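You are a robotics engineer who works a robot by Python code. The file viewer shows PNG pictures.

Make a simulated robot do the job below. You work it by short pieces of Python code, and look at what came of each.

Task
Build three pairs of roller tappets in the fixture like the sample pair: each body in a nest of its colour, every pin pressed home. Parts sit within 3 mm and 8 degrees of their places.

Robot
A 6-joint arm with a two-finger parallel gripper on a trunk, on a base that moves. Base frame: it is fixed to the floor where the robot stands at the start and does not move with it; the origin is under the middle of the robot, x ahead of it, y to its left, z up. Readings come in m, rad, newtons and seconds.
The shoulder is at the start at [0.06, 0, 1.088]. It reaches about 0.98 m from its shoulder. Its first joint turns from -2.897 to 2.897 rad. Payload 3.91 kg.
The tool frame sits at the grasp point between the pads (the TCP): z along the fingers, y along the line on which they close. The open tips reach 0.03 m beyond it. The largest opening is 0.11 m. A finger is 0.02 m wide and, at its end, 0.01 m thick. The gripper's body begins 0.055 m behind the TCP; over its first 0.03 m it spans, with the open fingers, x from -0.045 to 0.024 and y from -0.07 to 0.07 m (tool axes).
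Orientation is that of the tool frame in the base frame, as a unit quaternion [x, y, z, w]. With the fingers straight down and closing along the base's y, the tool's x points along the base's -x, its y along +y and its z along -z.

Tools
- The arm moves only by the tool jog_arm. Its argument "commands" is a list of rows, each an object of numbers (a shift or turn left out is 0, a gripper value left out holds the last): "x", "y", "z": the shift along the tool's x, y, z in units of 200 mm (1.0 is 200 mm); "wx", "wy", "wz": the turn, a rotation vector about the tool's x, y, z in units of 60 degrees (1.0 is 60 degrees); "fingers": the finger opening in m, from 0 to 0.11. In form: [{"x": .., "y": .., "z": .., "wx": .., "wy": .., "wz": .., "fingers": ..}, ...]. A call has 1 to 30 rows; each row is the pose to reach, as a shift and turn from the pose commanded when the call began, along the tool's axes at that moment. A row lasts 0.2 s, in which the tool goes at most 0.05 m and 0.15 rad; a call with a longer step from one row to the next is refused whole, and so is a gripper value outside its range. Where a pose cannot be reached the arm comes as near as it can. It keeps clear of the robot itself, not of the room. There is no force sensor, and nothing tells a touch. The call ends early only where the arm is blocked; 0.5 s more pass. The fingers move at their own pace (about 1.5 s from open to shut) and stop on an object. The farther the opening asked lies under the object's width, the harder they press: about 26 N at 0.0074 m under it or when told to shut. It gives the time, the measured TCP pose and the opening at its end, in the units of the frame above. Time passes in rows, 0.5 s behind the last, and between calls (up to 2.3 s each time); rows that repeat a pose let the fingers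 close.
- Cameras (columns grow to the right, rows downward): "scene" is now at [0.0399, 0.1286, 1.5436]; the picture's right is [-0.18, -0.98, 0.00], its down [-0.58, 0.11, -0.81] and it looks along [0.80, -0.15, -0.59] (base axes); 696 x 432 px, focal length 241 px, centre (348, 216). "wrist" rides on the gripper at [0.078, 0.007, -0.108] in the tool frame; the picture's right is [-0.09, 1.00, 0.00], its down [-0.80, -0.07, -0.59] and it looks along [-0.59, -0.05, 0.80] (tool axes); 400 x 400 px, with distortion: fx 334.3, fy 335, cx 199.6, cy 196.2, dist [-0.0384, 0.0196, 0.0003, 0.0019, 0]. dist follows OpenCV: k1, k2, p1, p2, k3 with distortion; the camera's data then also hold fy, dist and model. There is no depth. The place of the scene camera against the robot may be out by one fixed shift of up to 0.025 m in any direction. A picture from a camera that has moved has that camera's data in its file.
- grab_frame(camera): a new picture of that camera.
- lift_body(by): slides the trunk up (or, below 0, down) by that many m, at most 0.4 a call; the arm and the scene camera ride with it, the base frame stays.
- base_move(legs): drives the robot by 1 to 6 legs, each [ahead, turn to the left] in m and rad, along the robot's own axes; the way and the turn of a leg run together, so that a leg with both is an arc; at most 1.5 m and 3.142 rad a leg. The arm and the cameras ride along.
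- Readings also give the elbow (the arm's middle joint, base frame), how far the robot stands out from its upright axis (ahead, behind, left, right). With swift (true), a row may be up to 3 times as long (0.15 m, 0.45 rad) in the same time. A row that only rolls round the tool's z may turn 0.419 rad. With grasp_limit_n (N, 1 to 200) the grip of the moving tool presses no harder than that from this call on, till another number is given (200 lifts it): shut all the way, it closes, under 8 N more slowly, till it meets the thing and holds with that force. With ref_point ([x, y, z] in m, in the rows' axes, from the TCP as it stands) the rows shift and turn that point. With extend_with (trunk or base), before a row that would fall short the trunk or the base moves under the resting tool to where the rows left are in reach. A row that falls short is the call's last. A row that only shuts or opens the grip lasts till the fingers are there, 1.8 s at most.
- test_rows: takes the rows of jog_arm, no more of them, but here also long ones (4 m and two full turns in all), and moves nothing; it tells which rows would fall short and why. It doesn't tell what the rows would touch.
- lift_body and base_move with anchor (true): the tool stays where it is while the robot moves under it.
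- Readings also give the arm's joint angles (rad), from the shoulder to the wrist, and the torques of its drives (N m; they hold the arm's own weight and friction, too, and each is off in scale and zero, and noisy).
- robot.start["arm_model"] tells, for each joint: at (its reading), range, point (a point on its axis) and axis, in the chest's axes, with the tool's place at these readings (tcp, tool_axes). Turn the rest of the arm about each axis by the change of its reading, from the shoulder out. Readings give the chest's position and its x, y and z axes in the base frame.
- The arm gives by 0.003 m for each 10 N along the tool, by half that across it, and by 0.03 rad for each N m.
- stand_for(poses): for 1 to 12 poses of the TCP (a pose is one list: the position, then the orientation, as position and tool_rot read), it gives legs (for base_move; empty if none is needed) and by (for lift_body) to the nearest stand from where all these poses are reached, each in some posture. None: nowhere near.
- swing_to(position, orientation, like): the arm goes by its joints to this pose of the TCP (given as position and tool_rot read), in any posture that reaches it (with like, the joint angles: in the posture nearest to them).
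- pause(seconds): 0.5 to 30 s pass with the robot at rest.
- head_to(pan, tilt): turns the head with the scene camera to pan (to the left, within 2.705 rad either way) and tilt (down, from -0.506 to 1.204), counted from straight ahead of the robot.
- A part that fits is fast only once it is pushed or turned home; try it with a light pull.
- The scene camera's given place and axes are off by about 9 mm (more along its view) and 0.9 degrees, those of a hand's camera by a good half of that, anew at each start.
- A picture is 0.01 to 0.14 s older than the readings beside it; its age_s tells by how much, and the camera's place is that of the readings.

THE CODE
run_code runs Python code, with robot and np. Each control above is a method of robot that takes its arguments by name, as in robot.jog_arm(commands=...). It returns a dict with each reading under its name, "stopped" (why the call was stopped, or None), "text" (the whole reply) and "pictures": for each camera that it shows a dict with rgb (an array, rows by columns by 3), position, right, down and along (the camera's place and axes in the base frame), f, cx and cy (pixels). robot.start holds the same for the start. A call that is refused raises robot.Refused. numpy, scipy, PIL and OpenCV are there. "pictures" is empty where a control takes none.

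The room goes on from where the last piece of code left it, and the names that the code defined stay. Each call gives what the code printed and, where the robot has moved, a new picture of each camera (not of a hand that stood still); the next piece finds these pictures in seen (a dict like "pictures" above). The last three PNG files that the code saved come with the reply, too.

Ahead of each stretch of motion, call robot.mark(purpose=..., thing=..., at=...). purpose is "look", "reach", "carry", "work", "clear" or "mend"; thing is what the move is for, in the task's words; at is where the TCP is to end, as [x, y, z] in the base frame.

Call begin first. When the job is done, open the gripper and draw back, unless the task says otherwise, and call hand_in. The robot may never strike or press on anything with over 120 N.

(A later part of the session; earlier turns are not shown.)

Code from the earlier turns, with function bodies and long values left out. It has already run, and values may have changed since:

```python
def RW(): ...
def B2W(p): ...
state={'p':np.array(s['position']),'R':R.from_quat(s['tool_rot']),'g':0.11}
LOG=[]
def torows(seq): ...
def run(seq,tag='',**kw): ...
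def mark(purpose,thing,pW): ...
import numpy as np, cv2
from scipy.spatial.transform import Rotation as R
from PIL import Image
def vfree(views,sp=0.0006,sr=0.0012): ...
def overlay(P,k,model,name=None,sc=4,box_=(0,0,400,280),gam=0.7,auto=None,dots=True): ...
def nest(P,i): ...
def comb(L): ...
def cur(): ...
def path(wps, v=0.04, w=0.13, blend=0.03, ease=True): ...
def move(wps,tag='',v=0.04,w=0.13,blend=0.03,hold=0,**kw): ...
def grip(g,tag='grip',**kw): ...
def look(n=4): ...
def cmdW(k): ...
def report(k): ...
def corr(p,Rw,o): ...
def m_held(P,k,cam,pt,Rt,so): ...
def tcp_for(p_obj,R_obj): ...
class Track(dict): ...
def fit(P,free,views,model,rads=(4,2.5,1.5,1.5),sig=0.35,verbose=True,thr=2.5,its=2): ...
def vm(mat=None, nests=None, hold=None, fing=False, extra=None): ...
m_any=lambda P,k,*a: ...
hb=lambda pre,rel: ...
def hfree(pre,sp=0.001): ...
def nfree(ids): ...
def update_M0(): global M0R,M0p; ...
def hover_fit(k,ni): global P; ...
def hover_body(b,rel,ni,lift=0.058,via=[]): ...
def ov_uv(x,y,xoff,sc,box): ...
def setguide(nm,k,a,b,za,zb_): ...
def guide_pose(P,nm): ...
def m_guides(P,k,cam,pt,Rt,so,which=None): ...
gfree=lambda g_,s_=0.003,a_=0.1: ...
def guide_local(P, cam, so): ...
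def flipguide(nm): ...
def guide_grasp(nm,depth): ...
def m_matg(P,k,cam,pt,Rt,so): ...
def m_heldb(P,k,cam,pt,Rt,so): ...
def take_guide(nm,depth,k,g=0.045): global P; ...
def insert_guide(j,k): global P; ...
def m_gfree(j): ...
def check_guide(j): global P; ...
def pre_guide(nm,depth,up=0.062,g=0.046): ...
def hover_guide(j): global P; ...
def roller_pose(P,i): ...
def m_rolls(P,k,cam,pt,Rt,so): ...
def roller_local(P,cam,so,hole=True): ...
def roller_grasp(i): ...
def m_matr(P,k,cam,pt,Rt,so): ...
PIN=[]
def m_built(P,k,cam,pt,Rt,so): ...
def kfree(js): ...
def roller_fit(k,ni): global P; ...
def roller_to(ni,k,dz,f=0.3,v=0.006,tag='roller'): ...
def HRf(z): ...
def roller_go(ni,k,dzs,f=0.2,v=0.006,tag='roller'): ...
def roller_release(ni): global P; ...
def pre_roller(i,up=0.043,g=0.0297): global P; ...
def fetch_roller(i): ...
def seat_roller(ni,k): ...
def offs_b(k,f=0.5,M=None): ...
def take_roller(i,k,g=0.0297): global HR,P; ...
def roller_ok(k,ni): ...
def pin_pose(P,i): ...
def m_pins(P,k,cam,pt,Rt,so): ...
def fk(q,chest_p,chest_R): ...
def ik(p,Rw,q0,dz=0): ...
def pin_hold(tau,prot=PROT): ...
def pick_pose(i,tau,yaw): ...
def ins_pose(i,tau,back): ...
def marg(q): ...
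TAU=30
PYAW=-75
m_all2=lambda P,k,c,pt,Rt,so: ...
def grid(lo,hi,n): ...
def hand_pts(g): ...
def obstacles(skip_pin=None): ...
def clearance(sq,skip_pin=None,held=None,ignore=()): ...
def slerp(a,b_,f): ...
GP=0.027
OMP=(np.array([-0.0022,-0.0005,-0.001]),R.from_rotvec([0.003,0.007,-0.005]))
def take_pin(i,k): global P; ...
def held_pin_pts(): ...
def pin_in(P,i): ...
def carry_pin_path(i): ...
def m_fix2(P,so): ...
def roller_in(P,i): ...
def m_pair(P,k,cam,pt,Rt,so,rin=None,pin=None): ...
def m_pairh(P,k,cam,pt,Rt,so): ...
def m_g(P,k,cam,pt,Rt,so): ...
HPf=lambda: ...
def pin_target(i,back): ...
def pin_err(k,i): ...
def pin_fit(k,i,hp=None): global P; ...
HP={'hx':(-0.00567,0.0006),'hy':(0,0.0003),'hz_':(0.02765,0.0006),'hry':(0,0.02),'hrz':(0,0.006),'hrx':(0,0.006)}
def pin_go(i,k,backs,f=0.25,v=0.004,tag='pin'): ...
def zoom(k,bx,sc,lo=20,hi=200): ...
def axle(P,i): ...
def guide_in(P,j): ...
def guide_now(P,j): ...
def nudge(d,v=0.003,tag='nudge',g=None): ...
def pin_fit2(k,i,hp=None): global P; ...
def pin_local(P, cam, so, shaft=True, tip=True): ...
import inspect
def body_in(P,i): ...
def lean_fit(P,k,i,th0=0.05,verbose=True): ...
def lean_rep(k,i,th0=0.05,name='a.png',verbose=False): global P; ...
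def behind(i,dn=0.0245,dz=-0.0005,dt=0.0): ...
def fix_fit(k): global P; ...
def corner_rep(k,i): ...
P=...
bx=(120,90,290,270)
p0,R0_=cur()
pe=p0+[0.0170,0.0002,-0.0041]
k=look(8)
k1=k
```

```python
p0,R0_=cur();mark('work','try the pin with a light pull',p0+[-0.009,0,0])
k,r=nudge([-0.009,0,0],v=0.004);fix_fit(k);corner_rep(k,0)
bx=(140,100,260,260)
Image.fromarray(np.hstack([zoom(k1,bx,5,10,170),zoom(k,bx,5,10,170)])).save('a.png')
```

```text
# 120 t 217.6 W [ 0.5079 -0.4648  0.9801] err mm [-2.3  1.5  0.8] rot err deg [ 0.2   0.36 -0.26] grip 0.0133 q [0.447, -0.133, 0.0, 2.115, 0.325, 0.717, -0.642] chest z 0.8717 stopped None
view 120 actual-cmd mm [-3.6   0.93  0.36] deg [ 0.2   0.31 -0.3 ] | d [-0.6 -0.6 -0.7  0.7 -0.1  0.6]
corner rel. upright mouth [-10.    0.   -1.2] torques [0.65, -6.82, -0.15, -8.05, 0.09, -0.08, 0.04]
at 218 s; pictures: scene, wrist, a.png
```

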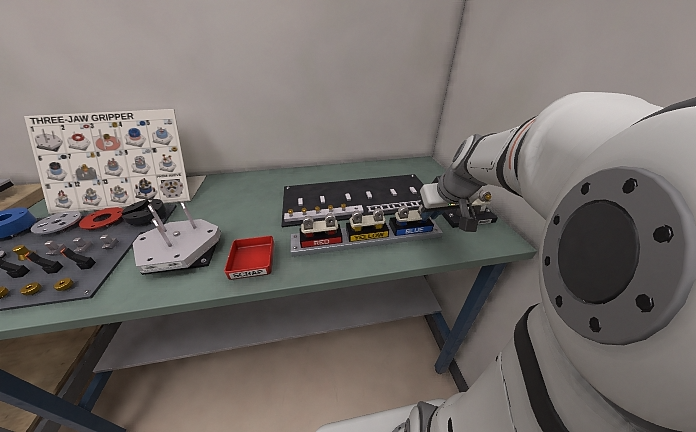

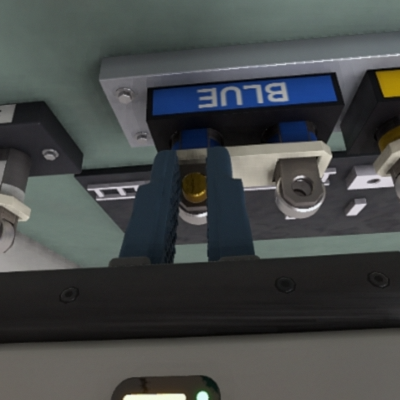

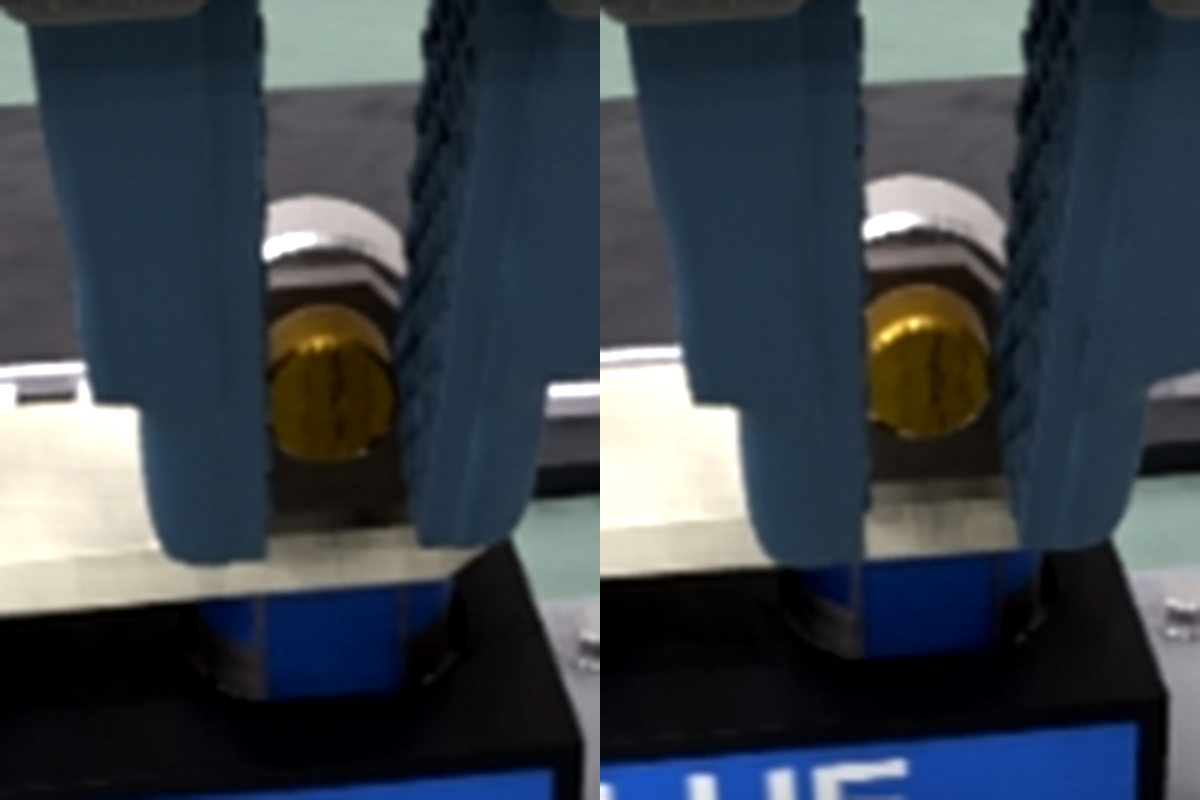

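```python
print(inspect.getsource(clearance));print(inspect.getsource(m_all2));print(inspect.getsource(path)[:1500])
def to_pin_path(i,pre=None):
    p0,R0_=cur();pk,Rk=corr(*pick_pose(i,TAU,PYAW),OMP)
    wp=(pre or [])+[(np.r_[p0[0]-0.008,p0[1],p0[2]+0.025],R0_,GP),(np.r_[p0[0]+0.02,0.85*p0[1]+0.15*pk[1],1.035],slerp(R0_,Rk,0.2),GP),(np.r_[pk[0]-0.03,0.2*p0[1]+0.8*pk[1],1.025],slerp(R0_,Rk,0.8),GP),(pk+[0,0,0.06],Rk,GP),(pk+[0,0,0.022],Rk,GP,0.02)]
    return path(wp,blend=0.03),pk
sq,pk=to_pin_path(1);print(len(sq),pk,GP)
print(robot.test_rows(commands=torows(sq))['text'])
```

```text
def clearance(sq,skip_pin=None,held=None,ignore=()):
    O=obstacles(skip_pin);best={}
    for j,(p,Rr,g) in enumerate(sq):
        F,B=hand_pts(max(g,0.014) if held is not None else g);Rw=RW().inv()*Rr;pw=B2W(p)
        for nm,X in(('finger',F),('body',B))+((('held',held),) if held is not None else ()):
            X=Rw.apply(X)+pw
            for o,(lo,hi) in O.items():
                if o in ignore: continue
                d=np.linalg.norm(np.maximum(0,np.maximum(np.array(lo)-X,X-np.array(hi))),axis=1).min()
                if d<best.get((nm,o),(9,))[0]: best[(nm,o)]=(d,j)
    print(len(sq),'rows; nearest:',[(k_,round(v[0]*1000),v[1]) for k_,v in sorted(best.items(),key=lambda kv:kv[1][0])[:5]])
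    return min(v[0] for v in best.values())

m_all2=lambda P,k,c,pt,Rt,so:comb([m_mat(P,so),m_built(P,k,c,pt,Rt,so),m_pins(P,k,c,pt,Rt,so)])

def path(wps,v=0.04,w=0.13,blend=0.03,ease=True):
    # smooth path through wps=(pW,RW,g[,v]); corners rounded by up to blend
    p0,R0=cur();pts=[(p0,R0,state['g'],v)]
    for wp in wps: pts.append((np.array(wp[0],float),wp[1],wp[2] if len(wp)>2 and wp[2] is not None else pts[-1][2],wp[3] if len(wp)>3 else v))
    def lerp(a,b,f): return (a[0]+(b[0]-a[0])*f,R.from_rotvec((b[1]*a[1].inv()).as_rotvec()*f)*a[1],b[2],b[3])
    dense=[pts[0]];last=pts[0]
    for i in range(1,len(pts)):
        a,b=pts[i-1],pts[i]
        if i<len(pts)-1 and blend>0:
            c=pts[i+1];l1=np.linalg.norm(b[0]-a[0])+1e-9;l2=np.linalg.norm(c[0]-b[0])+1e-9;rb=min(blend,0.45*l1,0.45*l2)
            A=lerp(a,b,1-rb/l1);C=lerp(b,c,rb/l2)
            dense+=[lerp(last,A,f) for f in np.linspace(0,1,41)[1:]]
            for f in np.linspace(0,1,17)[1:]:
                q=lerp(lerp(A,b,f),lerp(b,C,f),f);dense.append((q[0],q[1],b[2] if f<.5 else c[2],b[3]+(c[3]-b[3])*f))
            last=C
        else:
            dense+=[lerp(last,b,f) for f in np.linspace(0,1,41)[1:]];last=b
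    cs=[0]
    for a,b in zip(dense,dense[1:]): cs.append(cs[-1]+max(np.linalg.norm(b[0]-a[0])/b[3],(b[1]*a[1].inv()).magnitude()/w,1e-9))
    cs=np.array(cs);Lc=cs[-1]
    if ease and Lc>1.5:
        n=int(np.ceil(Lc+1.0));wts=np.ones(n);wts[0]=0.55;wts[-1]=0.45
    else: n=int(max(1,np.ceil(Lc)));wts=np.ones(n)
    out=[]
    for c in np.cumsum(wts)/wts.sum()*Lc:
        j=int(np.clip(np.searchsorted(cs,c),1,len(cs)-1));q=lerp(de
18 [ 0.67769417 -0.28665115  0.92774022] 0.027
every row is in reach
at 218 s; pictures: scene, wrist
```

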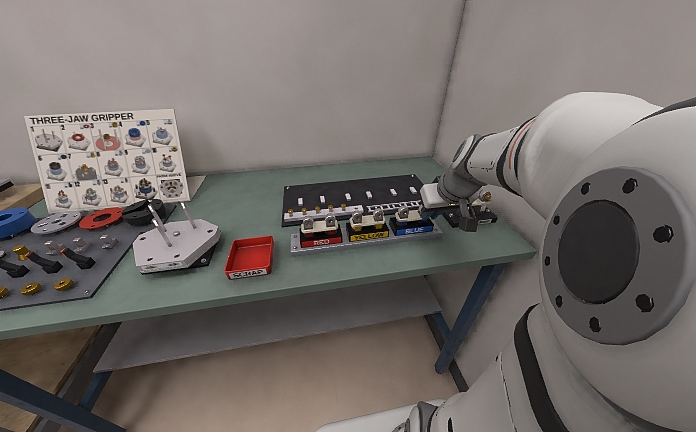

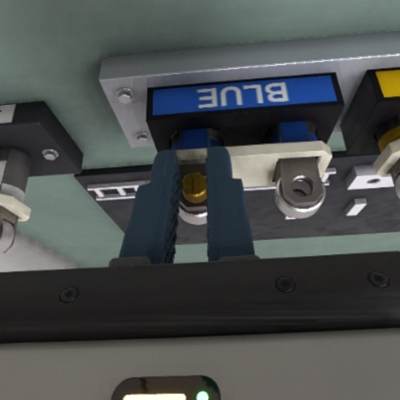

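```python
clearance(sq,skip_pin=1)
for j,(p,Rr,g) in enumerate(sq):
    Rw=RW().inv()*Rr;c=B2W(p)+Rw.apply([-0.01,0,0.03]);c2=B2W(p)+Rw.apply([0.01,0,0.03]);print(j,np.round(B2W(p)*1000),np.round(c*1000),np.round(c2*1000),g)
```

```text
18 rows; nearest: [(('finger', 'fork0'), 6, 0), (('finger', 'fork1'), 22, 1), (('finger', 'prack'), 27, 17), (('finger', 'pin2'), 31, 17), (('finger', 'guides'), 33, 0)]
0 [ 505. -466. 1000.] [ 528. -466.  979.] [ 510. -466.  969.] 0.027
1 [ 512. -457. 1015.] [ 534. -457.  992.] [ 515. -455.  984.] 0.027
2 [ 522. -448. 1025.] [ 541. -447. 1000.] [ 522. -444.  994.] 0.027
3 [ 532. -437. 1032.] [ 549. -437. 1005.] [ 531. -431. 1001.] 0.027
4 [ 544. -425. 1034.] [ 559. -424. 1006.] [ 540. -417. 1003.] 0.027
5 [ 557. -412. 1033.] [ 570. -410. 1004.] [ 551. -402. 1003.] 0.027
6 [ 570. -399. 1032.] [ 580. -396. 1002.] [ 563. -387. 1004.] 0.027
7 [ 583. -386. 1030.] [ 591. -381. 1000.] [ 574. -371. 1004.] 0.027
8 [ 596. -374. 1029.] [ 602. -367.  999.] [ 586. -356. 1005.] 0.027
9 [ 609. -361. 1028.] [ 613. -352.  998.] [ 599. -341. 1006.] 0.027
10 [ 623. -348. 1027.] [ 624. -337.  997.] [ 611. -326. 1007.] 0.027
11 [ 635. -335. 1026.] [ 635. -322.  996.] [ 624. -311. 1008.] 0.027
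12 [ 647. -322. 1021.] [ 645. -308.  992.] [ 636. -296. 1006.] 0.027
13 [ 658. -310. 1012.] [ 655. -294.  985.] [ 648. -282. 1000.] 0.027
14 [ 668. -298.  999.] [ 664. -280.  974.] [ 659. -269.  990.] 0.027
15 [ 677. -287.  979.] [ 672. -267.  955.] [ 669. -258.  973.] 0.027
16 [ 678. -287.  959.] [ 672. -266.  935.] [ 670. -257.  952.] 0.027
17 [ 678. -287.  950.] [ 672. -266.  926.] [ 670. -257.  943.] 0.027
at 218 s; pictures: none, as the robot has not moved
```

```python
p0,R0_=cur();mark('clear','pin of the right blue body',p0+[-0.008,0,0.025]);grip(0.024,'release',grasp_limit_n=200)
sq,pk=to_pin_path(1);mark('reach','second pin',pk);run(sq,'over pin');k=look()
for n_ in ('N0p','N1p','K0z','K0r','K0p','N0z','N1z'): P[n_]=0
P['J0g']=0
def prepick_fit(k,i):
    global P
    P=fit(P,vfree([k],0.0012,0.002),[k],m_all2,rads=(4,2.5),verbose=False)
    P=fit(P,{**vfree([k],0.0008),'I%dn'%i:(None,0.0003),'I%dt'%i:(None,0.0003)},[k],m_all2,rads=(2,1.3));report(k)
    overlay(P,k,m_all2,'a.png',sc=2.6,box_=(0,0,400,280))
print([n for n in P if n[0]=='I'])
prepick_fit(k,1)
```

```text
# 121 t 218.4 W [ 0.5064 -0.464   0.9792] err mm [-3.8  2.3 -0.1] rot err deg [ 0.18  0.1  -0.36] grip 0.0243 q [0.449, -0.134, 0.0, 2.119, 0.325, 0.716, -0.644] chest z 0.8717 stopped None
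# 122 t 222.7 W [ 0.6761 -0.2865  0.9483] err mm [-1.6  0.1 -1.4] rot err deg [-0.32  0.39 -0.15] grip 0.0272 q [0.22, 0.674, 0.0, 1.29, 0.888, 1.749, 0.983] chest z 0.8717 stopped None
['I0n', 'I0t', 'I1n', 'I1t', 'I2n', 'I2t', 'I3n', 'I3t', 'I4n', 'I4t', 'I5n', 'I5t', 'Iz']
edges,med px {122: (414, 0.31)}
I1n=670.16(0.11)  I1t=-266.64(0.11)
view 122 actual-cmd mm [-1.37 -0.62 -1.16] deg [-0.19  0.32 -0.23] | d [ 0.8 -0.7  0.2  1.4 -2.4 -1. ]
at 223 s; pictures: scene, wrist, a.png
```

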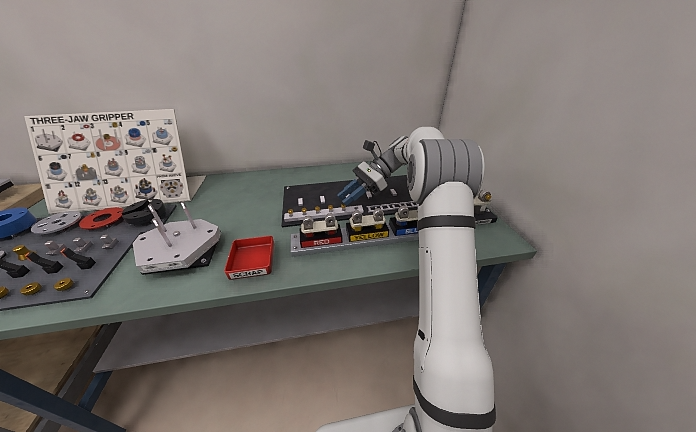

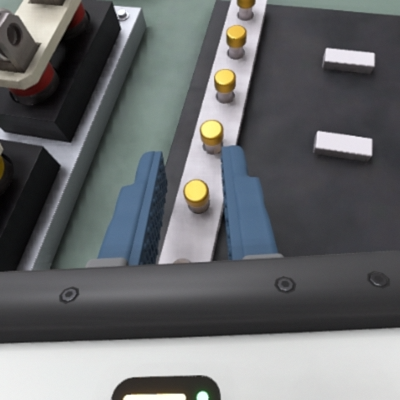

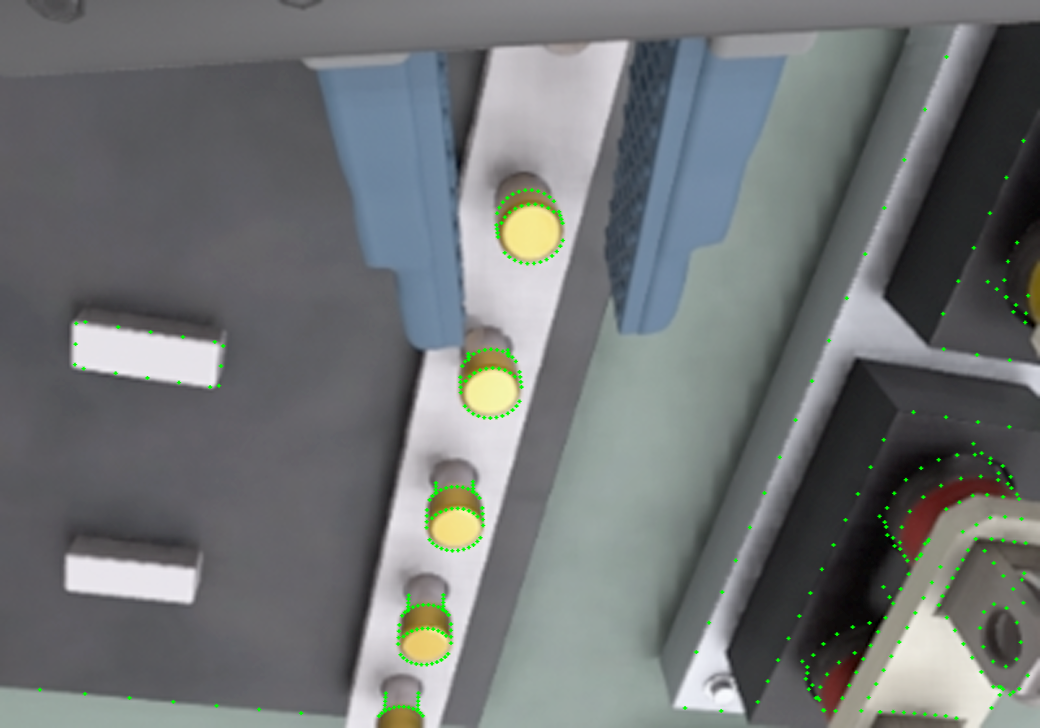

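```python
k=take_pin(1,k);print(P['hx'],P['hz_'],P['hry'])
overlay(P,k,lambda P,k,c,pt,Rt,so:comb([m_all2(P,k,c,pt,Rt,so),m_held(P,k,c,pt,Rt,so)]),'a.png',sc=4,box_=(110,60,330,280))
```

```text
# 123 t 223.9 W [ 0.6747 -0.2854  0.9282] err mm [-2.6  1.4  0.3] rot err deg [ 0.07  0.22 -0.14] grip 0.0243 q [0.222, 0.689, 0.0, 1.326, 0.888, 1.721, 0.939] chest z 0.8718 stopped None
# 124 t 224.4 W [ 0.6749 -0.2853  0.9279] err mm [-2.4  1.4  0. ] rot err deg [ 0.07  0.22 -0.14] grip 0.0125 q [0.222, 0.689, 0.0, 1.325, 0.888, 1.721, 0.939] chest z 0.8718 stopped None
edges,med px {124: (241, 0.33)}
d124_0=0.43(0.11)  d124_1=-1.59(0.12)  d124_2=-0.16(0.18)  d124_3=3.03(1.26)  d124_4=-3.76(1.15)  d124_5=-3.17(0.90)
view 124 actual-cmd mm [-2.58 -0.37 -0.52] deg [ 0.21  0.03 -0.34] | d [ 0.4 -1.6 -0.2  3.  -3.8 -3.2]
held from rack [-5.74  0.76 27.4 ] nominal [-4.9  0.  27.5] tau 29.78803867902832
-0.00574347686605498 0.027395483206008396 -0.0036994229378323196
at 224 s; pictures: scene, wrist, a.png
```

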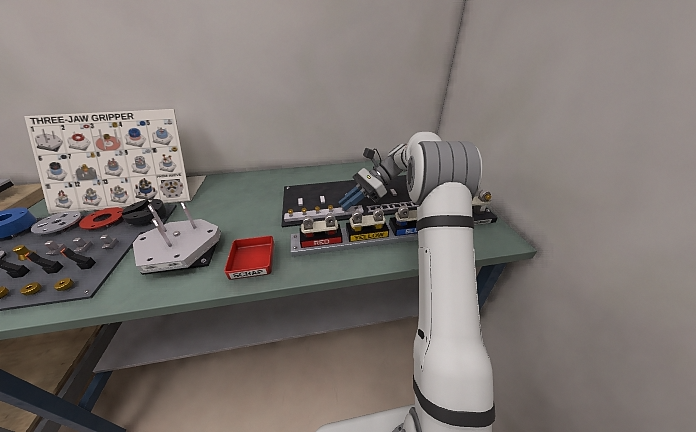

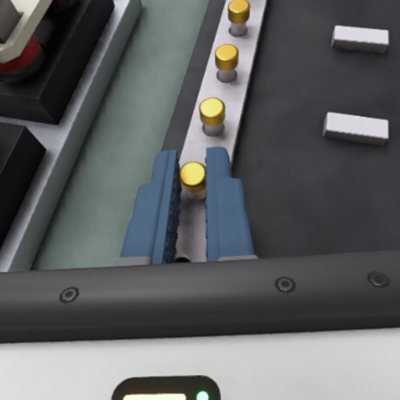

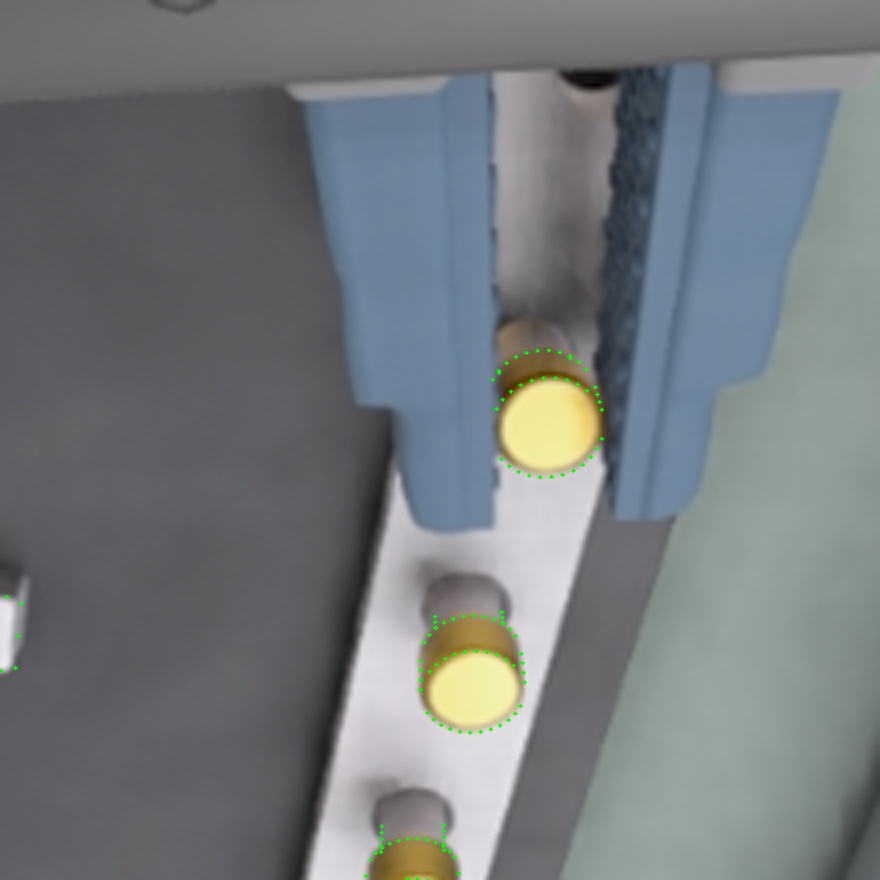

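```python
def set_HP():
    HP['hx']=(P['hx'],0.0006);HP['hz_']=(P['hz_'],0.0006);HP['hry']=(P['hry'],0.02)
OMI=(np.array([-0.0042,0.0008,0.0012]),R.from_rotvec([0.1,0.55,-0.2],degrees=True))
def carry_pin_path(i,back=0.027):
    p0,R0_=cur();pe,Re=corr(*tcp_for(*pin_target(i,back)),OMI)
    return path([(p0+[0,0,0.036],R0_,None,0.014),(np.r_[p0[0]-0.03,0.8*p0[1]+0.2*pe[1],1.025],slerp(R0_,Re,0.3)),(np.r_[pe[0]+0.01,0.1*p0[1]+0.9*pe[1],1.035],slerp(R0_,Re,0.85)),(pe+[-0.014,0,0.008],Re),(pe,Re,None,0.01)],blend=0.03),pe
set_HP()
sq,pe=carry_pin_path(1)
c=clearance(sq[3:],held=held_pin_pts());print(robot.test_rows(commands=torows(sq[:30]))['text'],len(sq),pe)
```

```text
17 rows; nearest: [(('held', 'fork1'), 1, 16), (('held', 'guides'), 9, 16), (('finger', 'fork1'), 17, 16), (('finger', 'guides'), 17, 16), (('finger', 'fork2'), 25, 7)]
every row is in reach 20 [ 0.497252   -0.4105258   0.97865338]
at 224 s; pictures: scene, wrist
```

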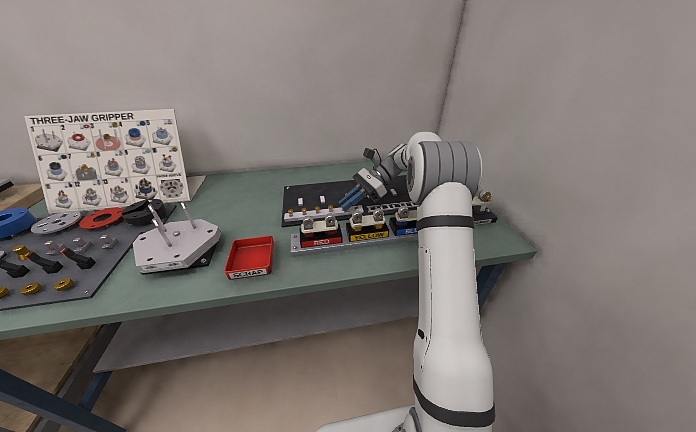

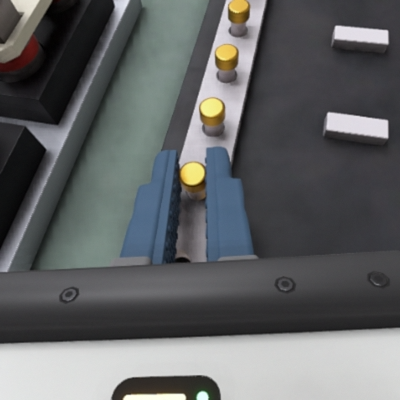

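```python
mark('carry','second pin to the left blue body',pe+[0.023,0,0.002]);run(sq,'hover pin');k=look(8)
e=pin_fit(k,1);print(LOG[k]['joint torques'])
bx=(100,90,270,270)
Image.fromarray(np.hstack([zoom(k,bx,3.6,10,190),overlay(P,k,m_pairh,None,sc=3.6,box_=bx)])).save('a.png')
```

```text
# 125 t 228.9 W [ 0.4939 -0.4092  0.98  ] err mm [-3.4  1.4  1.3] rot err deg [ 0.01  0.53 -0.23] grip 0.0125 q [0.304, -0.222, 0.0, 2.197, 0.239, 0.679, -0.459] chest z 0.8718 stopped None
edges,med px {125: (511, 0.29)}
hx=-6.20(0.30)  hy=-0.19(0.08)  hz_=27.14(0.45)  hry=-2.00(7.49)  hrz=-1.10(4.88)  hrx=-0.63(5.65)  N1n=-0.48(0.25)  N1t=-0.14(0.14)  N1a=-10.61(13.92)  N0n=0.73(0.21)  N0t=-0.11(0.15)  N0a=-7.89(9.29)  K0n=0.24(0.22)  K0t=0.53(0.19)  K0a=1.52(6.94)
view 125 actual-cmd mm [-4.48  1.66  1.13] deg [ 0.02  0.56 -0.39] | d [-0.9 -0.8 -0.4  0.8  0.1 -1.6]
head [-27.19   0.25   0.37] tip [-4.89  0.53  0.33]
[-0.47, -5.29, -0.4, -9.49, 0.14, -0.59, 0.12]
at 229 s; pictures: scene, wrist, a.png
```

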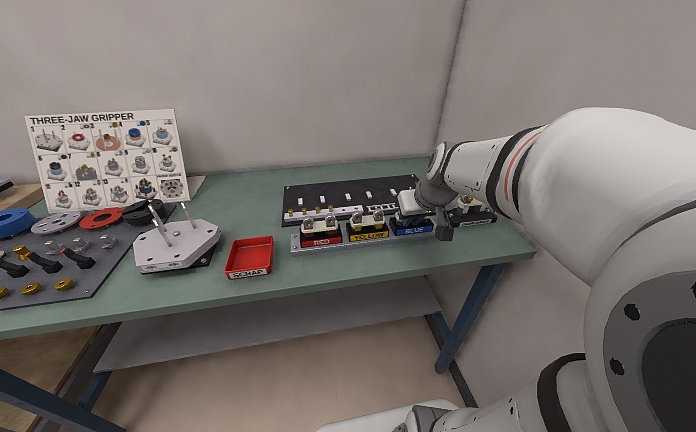

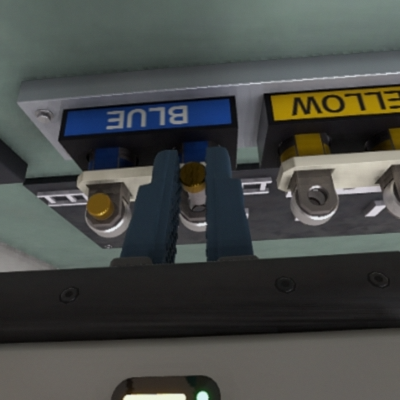

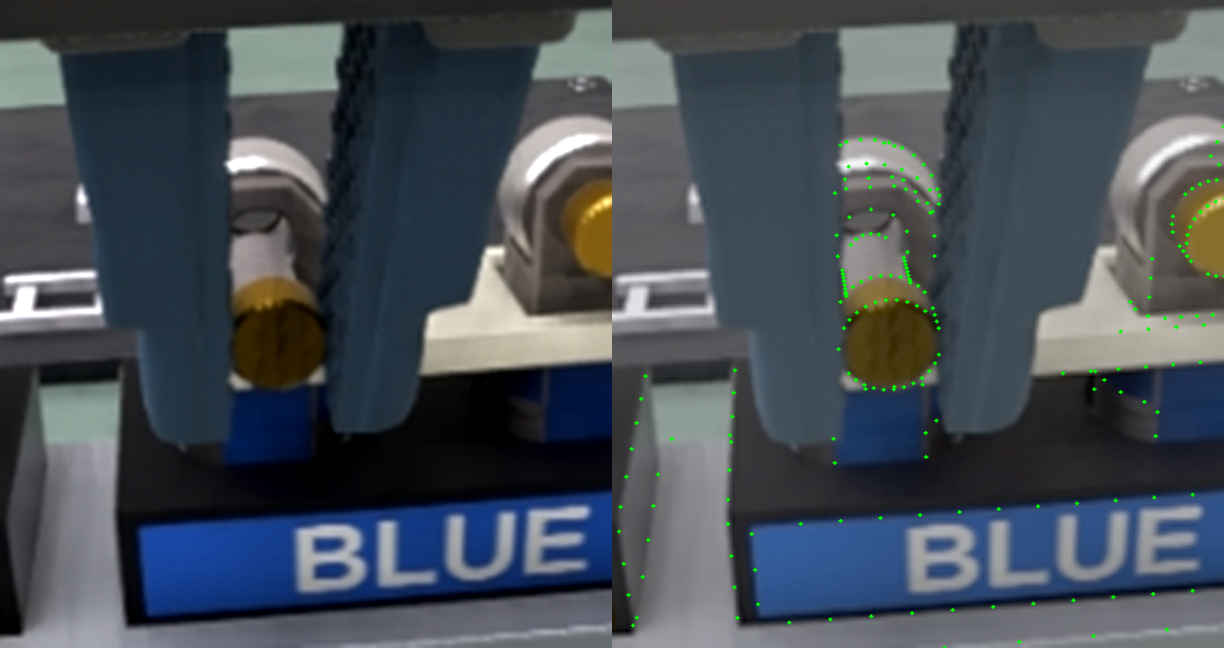

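```python
def feed(i,e,rise=0.0026,depth=0.0147):
    head,tip=e;p0,R0_=cur();Rm=pin_target(i,0)[1];d0=-tip[0];dt=-0.8*tip[1];dz=0.0003-tip[2]
    dzh=0.0003-head[2];dth=-0.8*head[1]
    wp=[(p0+Rm.apply([d0-0.001,dt,dz]),R0_,None,0.004),(p0+Rm.apply([d0+0.003,dt,dz]),R0_,None,0.003),(p0+Rm.apply([d0+0.009,dth,dzh+rise]),R0_,None,0.003),(p0+Rm.apply([d0+depth+0.0033+0.0007,dth,dzh+rise-0.0002]),R0_,None,0.004)]
    mark('work','pin into the fork',wp[-1][0]);move(wp,'feed pin',blend=0);k=look(8);lean_rep(k,i);return k
k=feed(1,e)
```

```text
# 126 t 231.1 W [ 0.5159 -0.4097  0.9833] err mm [-5.   1.2  2.3] rot err deg [-0.01  0.9  -0.37] grip 0.0125 q [0.286, -0.162, 0.0, 2.14, 0.225, 0.682, -0.433] chest z 0.8718 stopped None
view 126 actual-cmd mm [-5.97  0.47  0.9 ] deg [ 0.01  0.87 -0.44] | d [-1.1 -0.9 -0.5  0.6  0.4 -0.6]
126 tcp [ 514.9 -410.4  981.9] head rel. mouth in body axes [-9.1 -0.5 -0.2] tip [13.2 -1.  -0.8] lean deg [3.4 0.3] torques [-0.74, -5.72, -0.15, -11.25, 0.44, -1.81, 0.07]
at 232 s; pictures: scene, wrist, a.png
```

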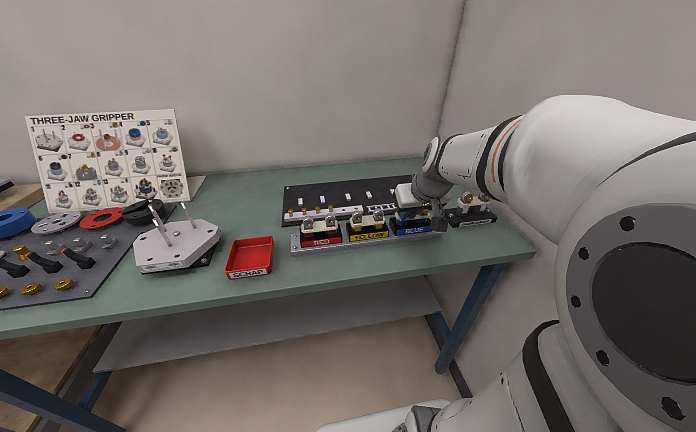

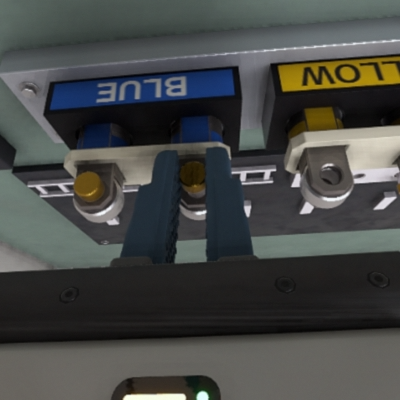

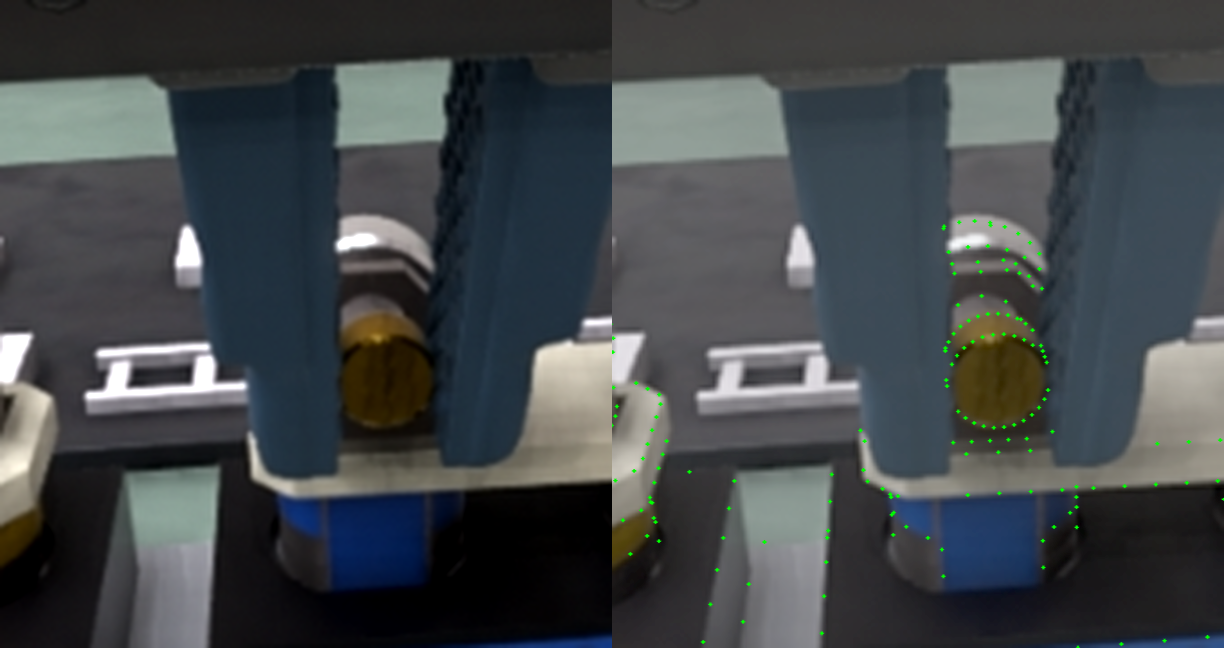

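```python
def press(i,gap,thing,extra=0.0):
    dn=np.r_[nest(P,i)[:2]-nest(P,0)[:2],0];Rp=cmdW(116)[1]
    pb=cmdW(114)[0]+dn+[0.0025-max(0,gap-0.0076),0.0002,-0.0003];pp=cmdW(116)[0]+dn+[extra,0.0004,0]
    mark('reach','pin head, to press it home',pb)
    sq=[(state['p'],state['R'],0.020)]+[(a,b,0.020) for a,b,c in path([(pb,Rp,0.020)],v=0.012,blend=0)];sq.append((sq[-1][0],sq[-1][1],0.0))
    r=run(sq,'behind pin');k=look(4);fix_fit(k);c=corner_rep(k,i)
    if r['grip_width']>0.002 or abs(c[1])>0.003 or abs(c[2]-0.0015)>0.003: print('NOT PRESSED');return k
    mark('work',thing,pp+[-0.014,0,0])
    move([(pp+[-0.012,0,0],Rp,0.0,0.006),(pp,Rp,0.0,0.004)],'press pin',blend=0);k=look(4);fix_fit(k);corner_rep(k,i)
    if i not in PIN: PIN.append(i)
    for n_ in ('N%dp'%i,'N%dp'%(i^1),'K%dz'%(i//2),'K%dr'%(i//2),'K%dp'%(i//2)): P[n_]=0
    return k
k=press(1,0.0091,'press the pin of the left blue body home')
Image.fromarray(np.hstack([zoom(k-1,(60,70,300,280),2.6,10,190),zoom(k,(60,70,300,280),2.6,10,190)])).save('a.png')
```

```text
# 127 t 234.6 W [ 0.4954 -0.4087  0.9824] err mm [-3.4  1.4  0.6] rot err deg [ 0.2   0.21 -0.36] grip 0.0 q [0.298, -0.216, 0.0, 2.183, 0.223, 0.693, -0.431] chest z 0.8717 stopped None
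view 127 actual-cmd mm [-4.57  1.09  0.46] deg [ 0.23  0.19 -0.35] | d [-0.6 -0.9 -0.2  0.5 -1.5 -0. ]
corner rel. upright mouth [-22.4   0.2   1.4] torques [0.19, -5.76, 0.16, -9.15, 0.18, -0.64, 0.09]
# 128 t 236.0 W [ 0.5122 -0.4096  0.9824] err mm [-14.    0.3   1. ] rot err deg [ 0.43  1.5  -0.36] grip 0.0 q [0.279, -0.157, 0.0, 2.129, 0.199, 0.707, -0.396] chest z 0.8706 stopped None
view 128 actual-cmd mm [-14.99   0.77   1.2 ] deg [ 0.35  1.5  -0.28] | d [-1.1 -0.5 -0.  -0.1 -0.6  1.5]
corner rel. upright mouth [-5.8  0.1  1.2] torques [-2.94, -2.72, -0.37, -17.57, 1.51, -5.67, 0.15]
at 236 s; pictures: scene, wrist, a.png
```

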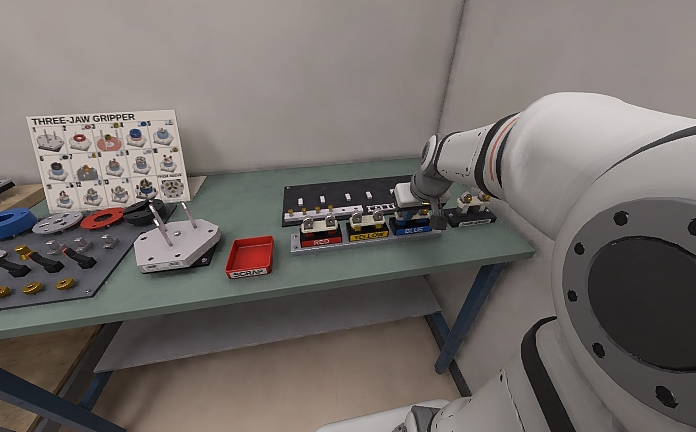

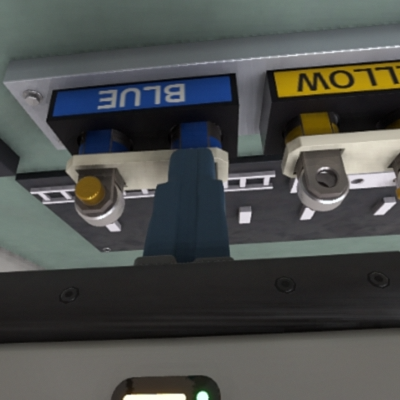

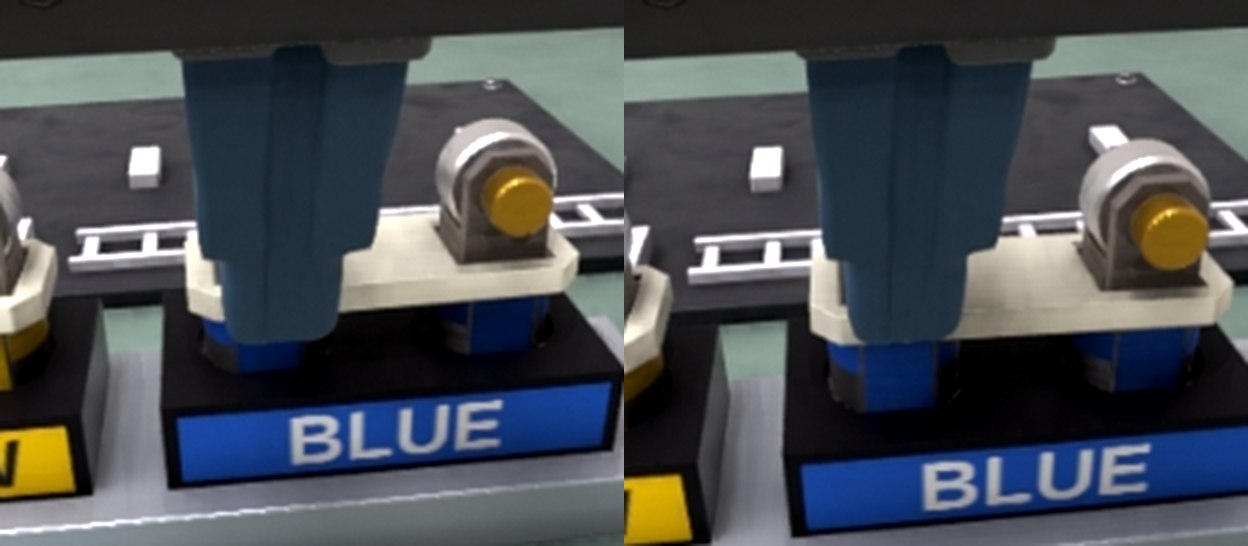

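```python
def to_pin(i,thing):
    p0,R0_=cur();pk,Rk=corr(*pick_pose(i,TAU,PYAW),OMP);p1=p0+[-0.019,0,0.001]
    wp=[(p1,R0_,0.0,0.012),(np.r_[p1[0]-0.006,p1[1],p1[2]+0.028],R0_,GP),(np.r_[p1[0]+0.022,0.85*p1[1]+0.15*pk[1],1.037],slerp(R0_,Rk,0.2),GP),(np.r_[pk[0]-0.03,0.2*p1[1]+0.8*pk[1],1.025],slerp(R0_,Rk,0.8),GP),(pk+[0,0,0.06],Rk,GP),(pk+[0,0,0.022],Rk,GP,0.02)]
    sq=path(wp,blend=0.03);c=clearance(sq[3:],skip_pin=i);t=robot.test_rows(commands=torows(sq[:30]))['text'];print(t)
    if c<0.005 or 'every row' not in t: print('NOT RUN');return None
    mark('reach',thing,pk);run(sq,'over pin');k=look();prepick_fit(k,i);return k
k=to_pin(2,'third pin')
```

```text
17 rows; nearest: [(('finger', 'fork1'), 22, 0), (('finger', 'fork2'), 24, 5), (('finger', 'prack'), 27, 16), (('finger', 'pin3'), 31, 16), (('finger', 'fork3'), 37, 8)]
every row is in reach
# 129 t 240.7 W [ 0.6757 -0.2471  0.9488] err mm [-2.1 -0.2 -0.9] rot err deg [-0.03  0.4  -0.54] grip 0.0273 q [0.159, 0.649, 0.0, 1.337, 0.918, 1.689, 1.002] chest z 0.8704 stopped None
edges,med px {129: (369, 0.29)}
I2n=670.26(0.11)  I2t=-226.71(0.11)
view 129 actual-cmd mm [-2.57 -0.41 -1.58] deg [ 0.02  0.27 -0.44] | d [-0.4 -0.8 -0.5  0.4 -2.3  1.4]
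at 241 s; pictures: scene, wrist, a.png
```

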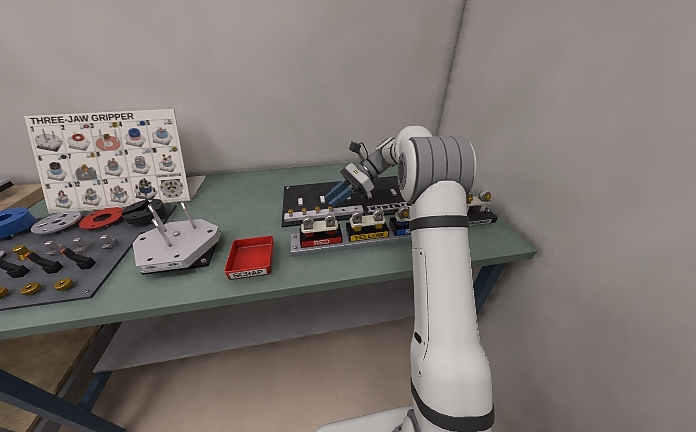

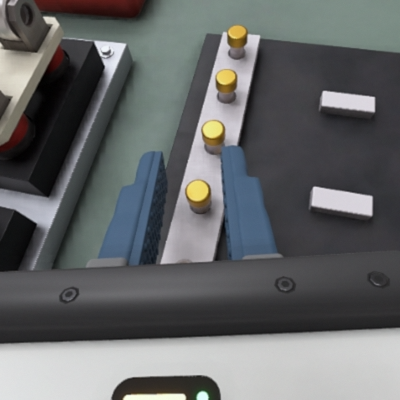

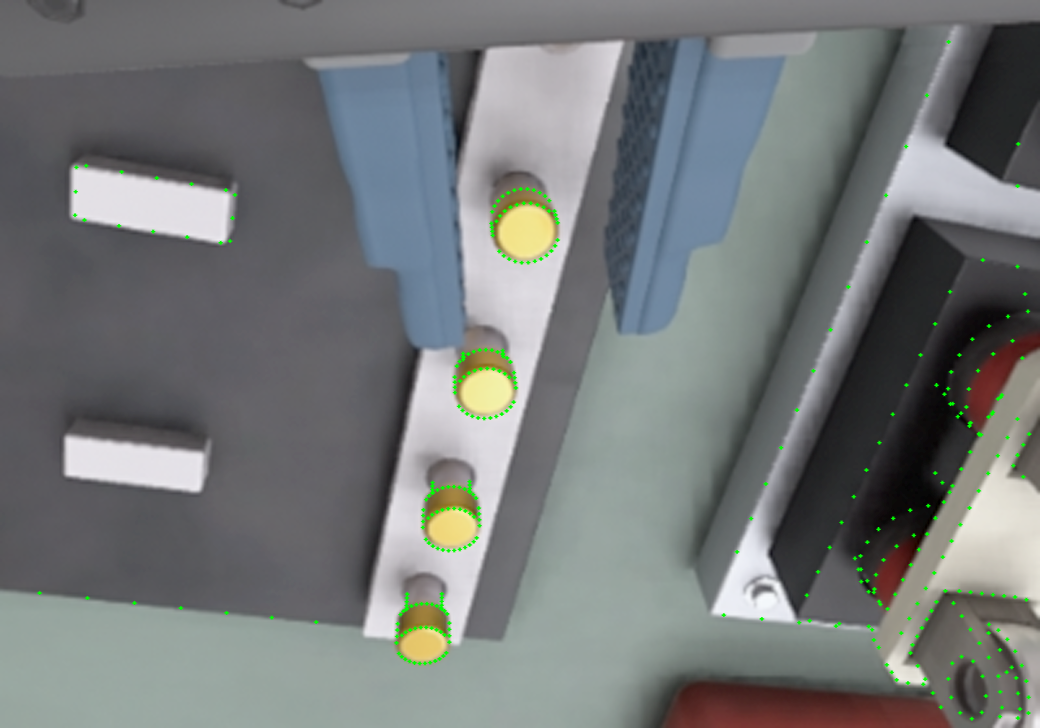

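```python
def pick_and_hover(i,k,thing):
    k=take_pin(i,k);set_HP()
    if not(0.0118<LOG[k]['grip_width']<0.0135) or abs(P['hx']+0.0055)>0.0022 or abs(P['hz_']-0.0275)>0.002: print('CHECK GRIP');return k,None
    sq,pe=carry_pin_path(i)
    c=clearance(sq[3:-3],held=held_pin_pts());t=robot.test_rows(commands=torows(sq[:30]))['text'];print(t)
    if c<0.006 or 'every row' not in t: print('NOT RUN');return k,None
    mark('carry',thing,pe+[0.023,0,0.002]);run(sq,'hover pin');k=look(8)
    e=pin_fit(k,i);print(LOG[k]['joint torques'])
    bx=(100,90,270,270)
    Image.fromarray(np.hstack([zoom(k,bx,3.6,10,190),overlay(P,k,m_pairh,None,sc=3.6,box_=bx)])).save('a.png')
    Image.fromarray(zoom(k,(0,110,200,260),5,10,190)).save('b.png')
    return k,e
k,e=pick_and_hover(2,k,'third pin to the right yellow body')
```

```text
# 130 t 241.9 W [ 0.6748 -0.2469  0.9289] err mm [-3.5 -0.   0.7] rot err deg [-0.22  0.23 -0.68] grip 0.0243 q [0.159, 0.668, 0.0, 1.361, 0.915, 1.662, 0.965] chest z 0.8703 stopped None
# 131 t 242.7 W [ 0.675  -0.2469  0.9286] err mm [-3.3 -0.   0.4] rot err deg [ 0.29  0.2  -0.49] grip 0.0126 q [0.161, 0.67, 0.0, 1.361, 0.922, 1.665, 0.96] chest z 0.8703 stopped None
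edges,med px {131: (248, 0.3)}
d131_0=1.27(0.11)  d131_1=-0.35(0.11)  d131_2=-0.82(0.17)  d131_3=-0.42(1.12)  d131_4=-2.87(1.18)  d131_5=-0.63(0.85)
view 131 actual-cmd mm [-2.49 -0.15 -1.02] deg [ 0.26 -0.01 -0.54] | d [ 1.3 -0.3 -0.8 -0.4 -2.9 -0.6]
held from rack [-5.47 -0.23 27.44] nominal [-4.9  0.  27.5] tau 29.887536259285962
14 rows; nearest: [(('held', 'fork2'), 9, 13), (('finger', 'fork2'), 25, 13), (('finger', 'fork3'), 25, 7), (('held', 'fork3'), 27, 9), (('held', 'guides'), 37, 13)]
every row is in reach
# 132 t 247.1 W [ 0.4939 -0.3402  0.9778] err mm [-4.5  1.2 -1. ] rot err deg [ 0.27  0.5  -0.41] grip 0.0126 q [0.079, -0.251, 0.0, 2.229, 0.068, 0.644, -0.117] chest z 0.8703 stopped None
edges,med px {132: (637, 0.34)}
hx=-5.48(0.31)  hy=-0.33(0.08)  hz_=27.32(0.46)  hry=5.67(14.52)  hrz=-0.36(4.93)  hrx=-0.21(5.67)  N2n=0.05(0.24)  N2t=-0.86(0.13)  N2a=-29.41(13.48)  N3n=-0.10(0.20)  N3t=-0.55(0.09)  N3a=2.54(8.22)  K1n=0.29(0.23)  K1t=0.02(0.15)  K1a=-1.98(7.71)
view 132 actual-cmd mm [-4.5   1.04 -0.41] deg [ 0.3   0.51 -0.42] | d [-0.4 -0.9  0.4  0.3  0.8 -0.4]
head [-27.03  -0.35  -1.49] tip [-4.73 -0.07 -1.65]
[0.64, -5.05, 0.2, -9.86, 0.13, -0.71, 0.11]
at 247 s; pictures: scene, wrist, a.png, b.png
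```

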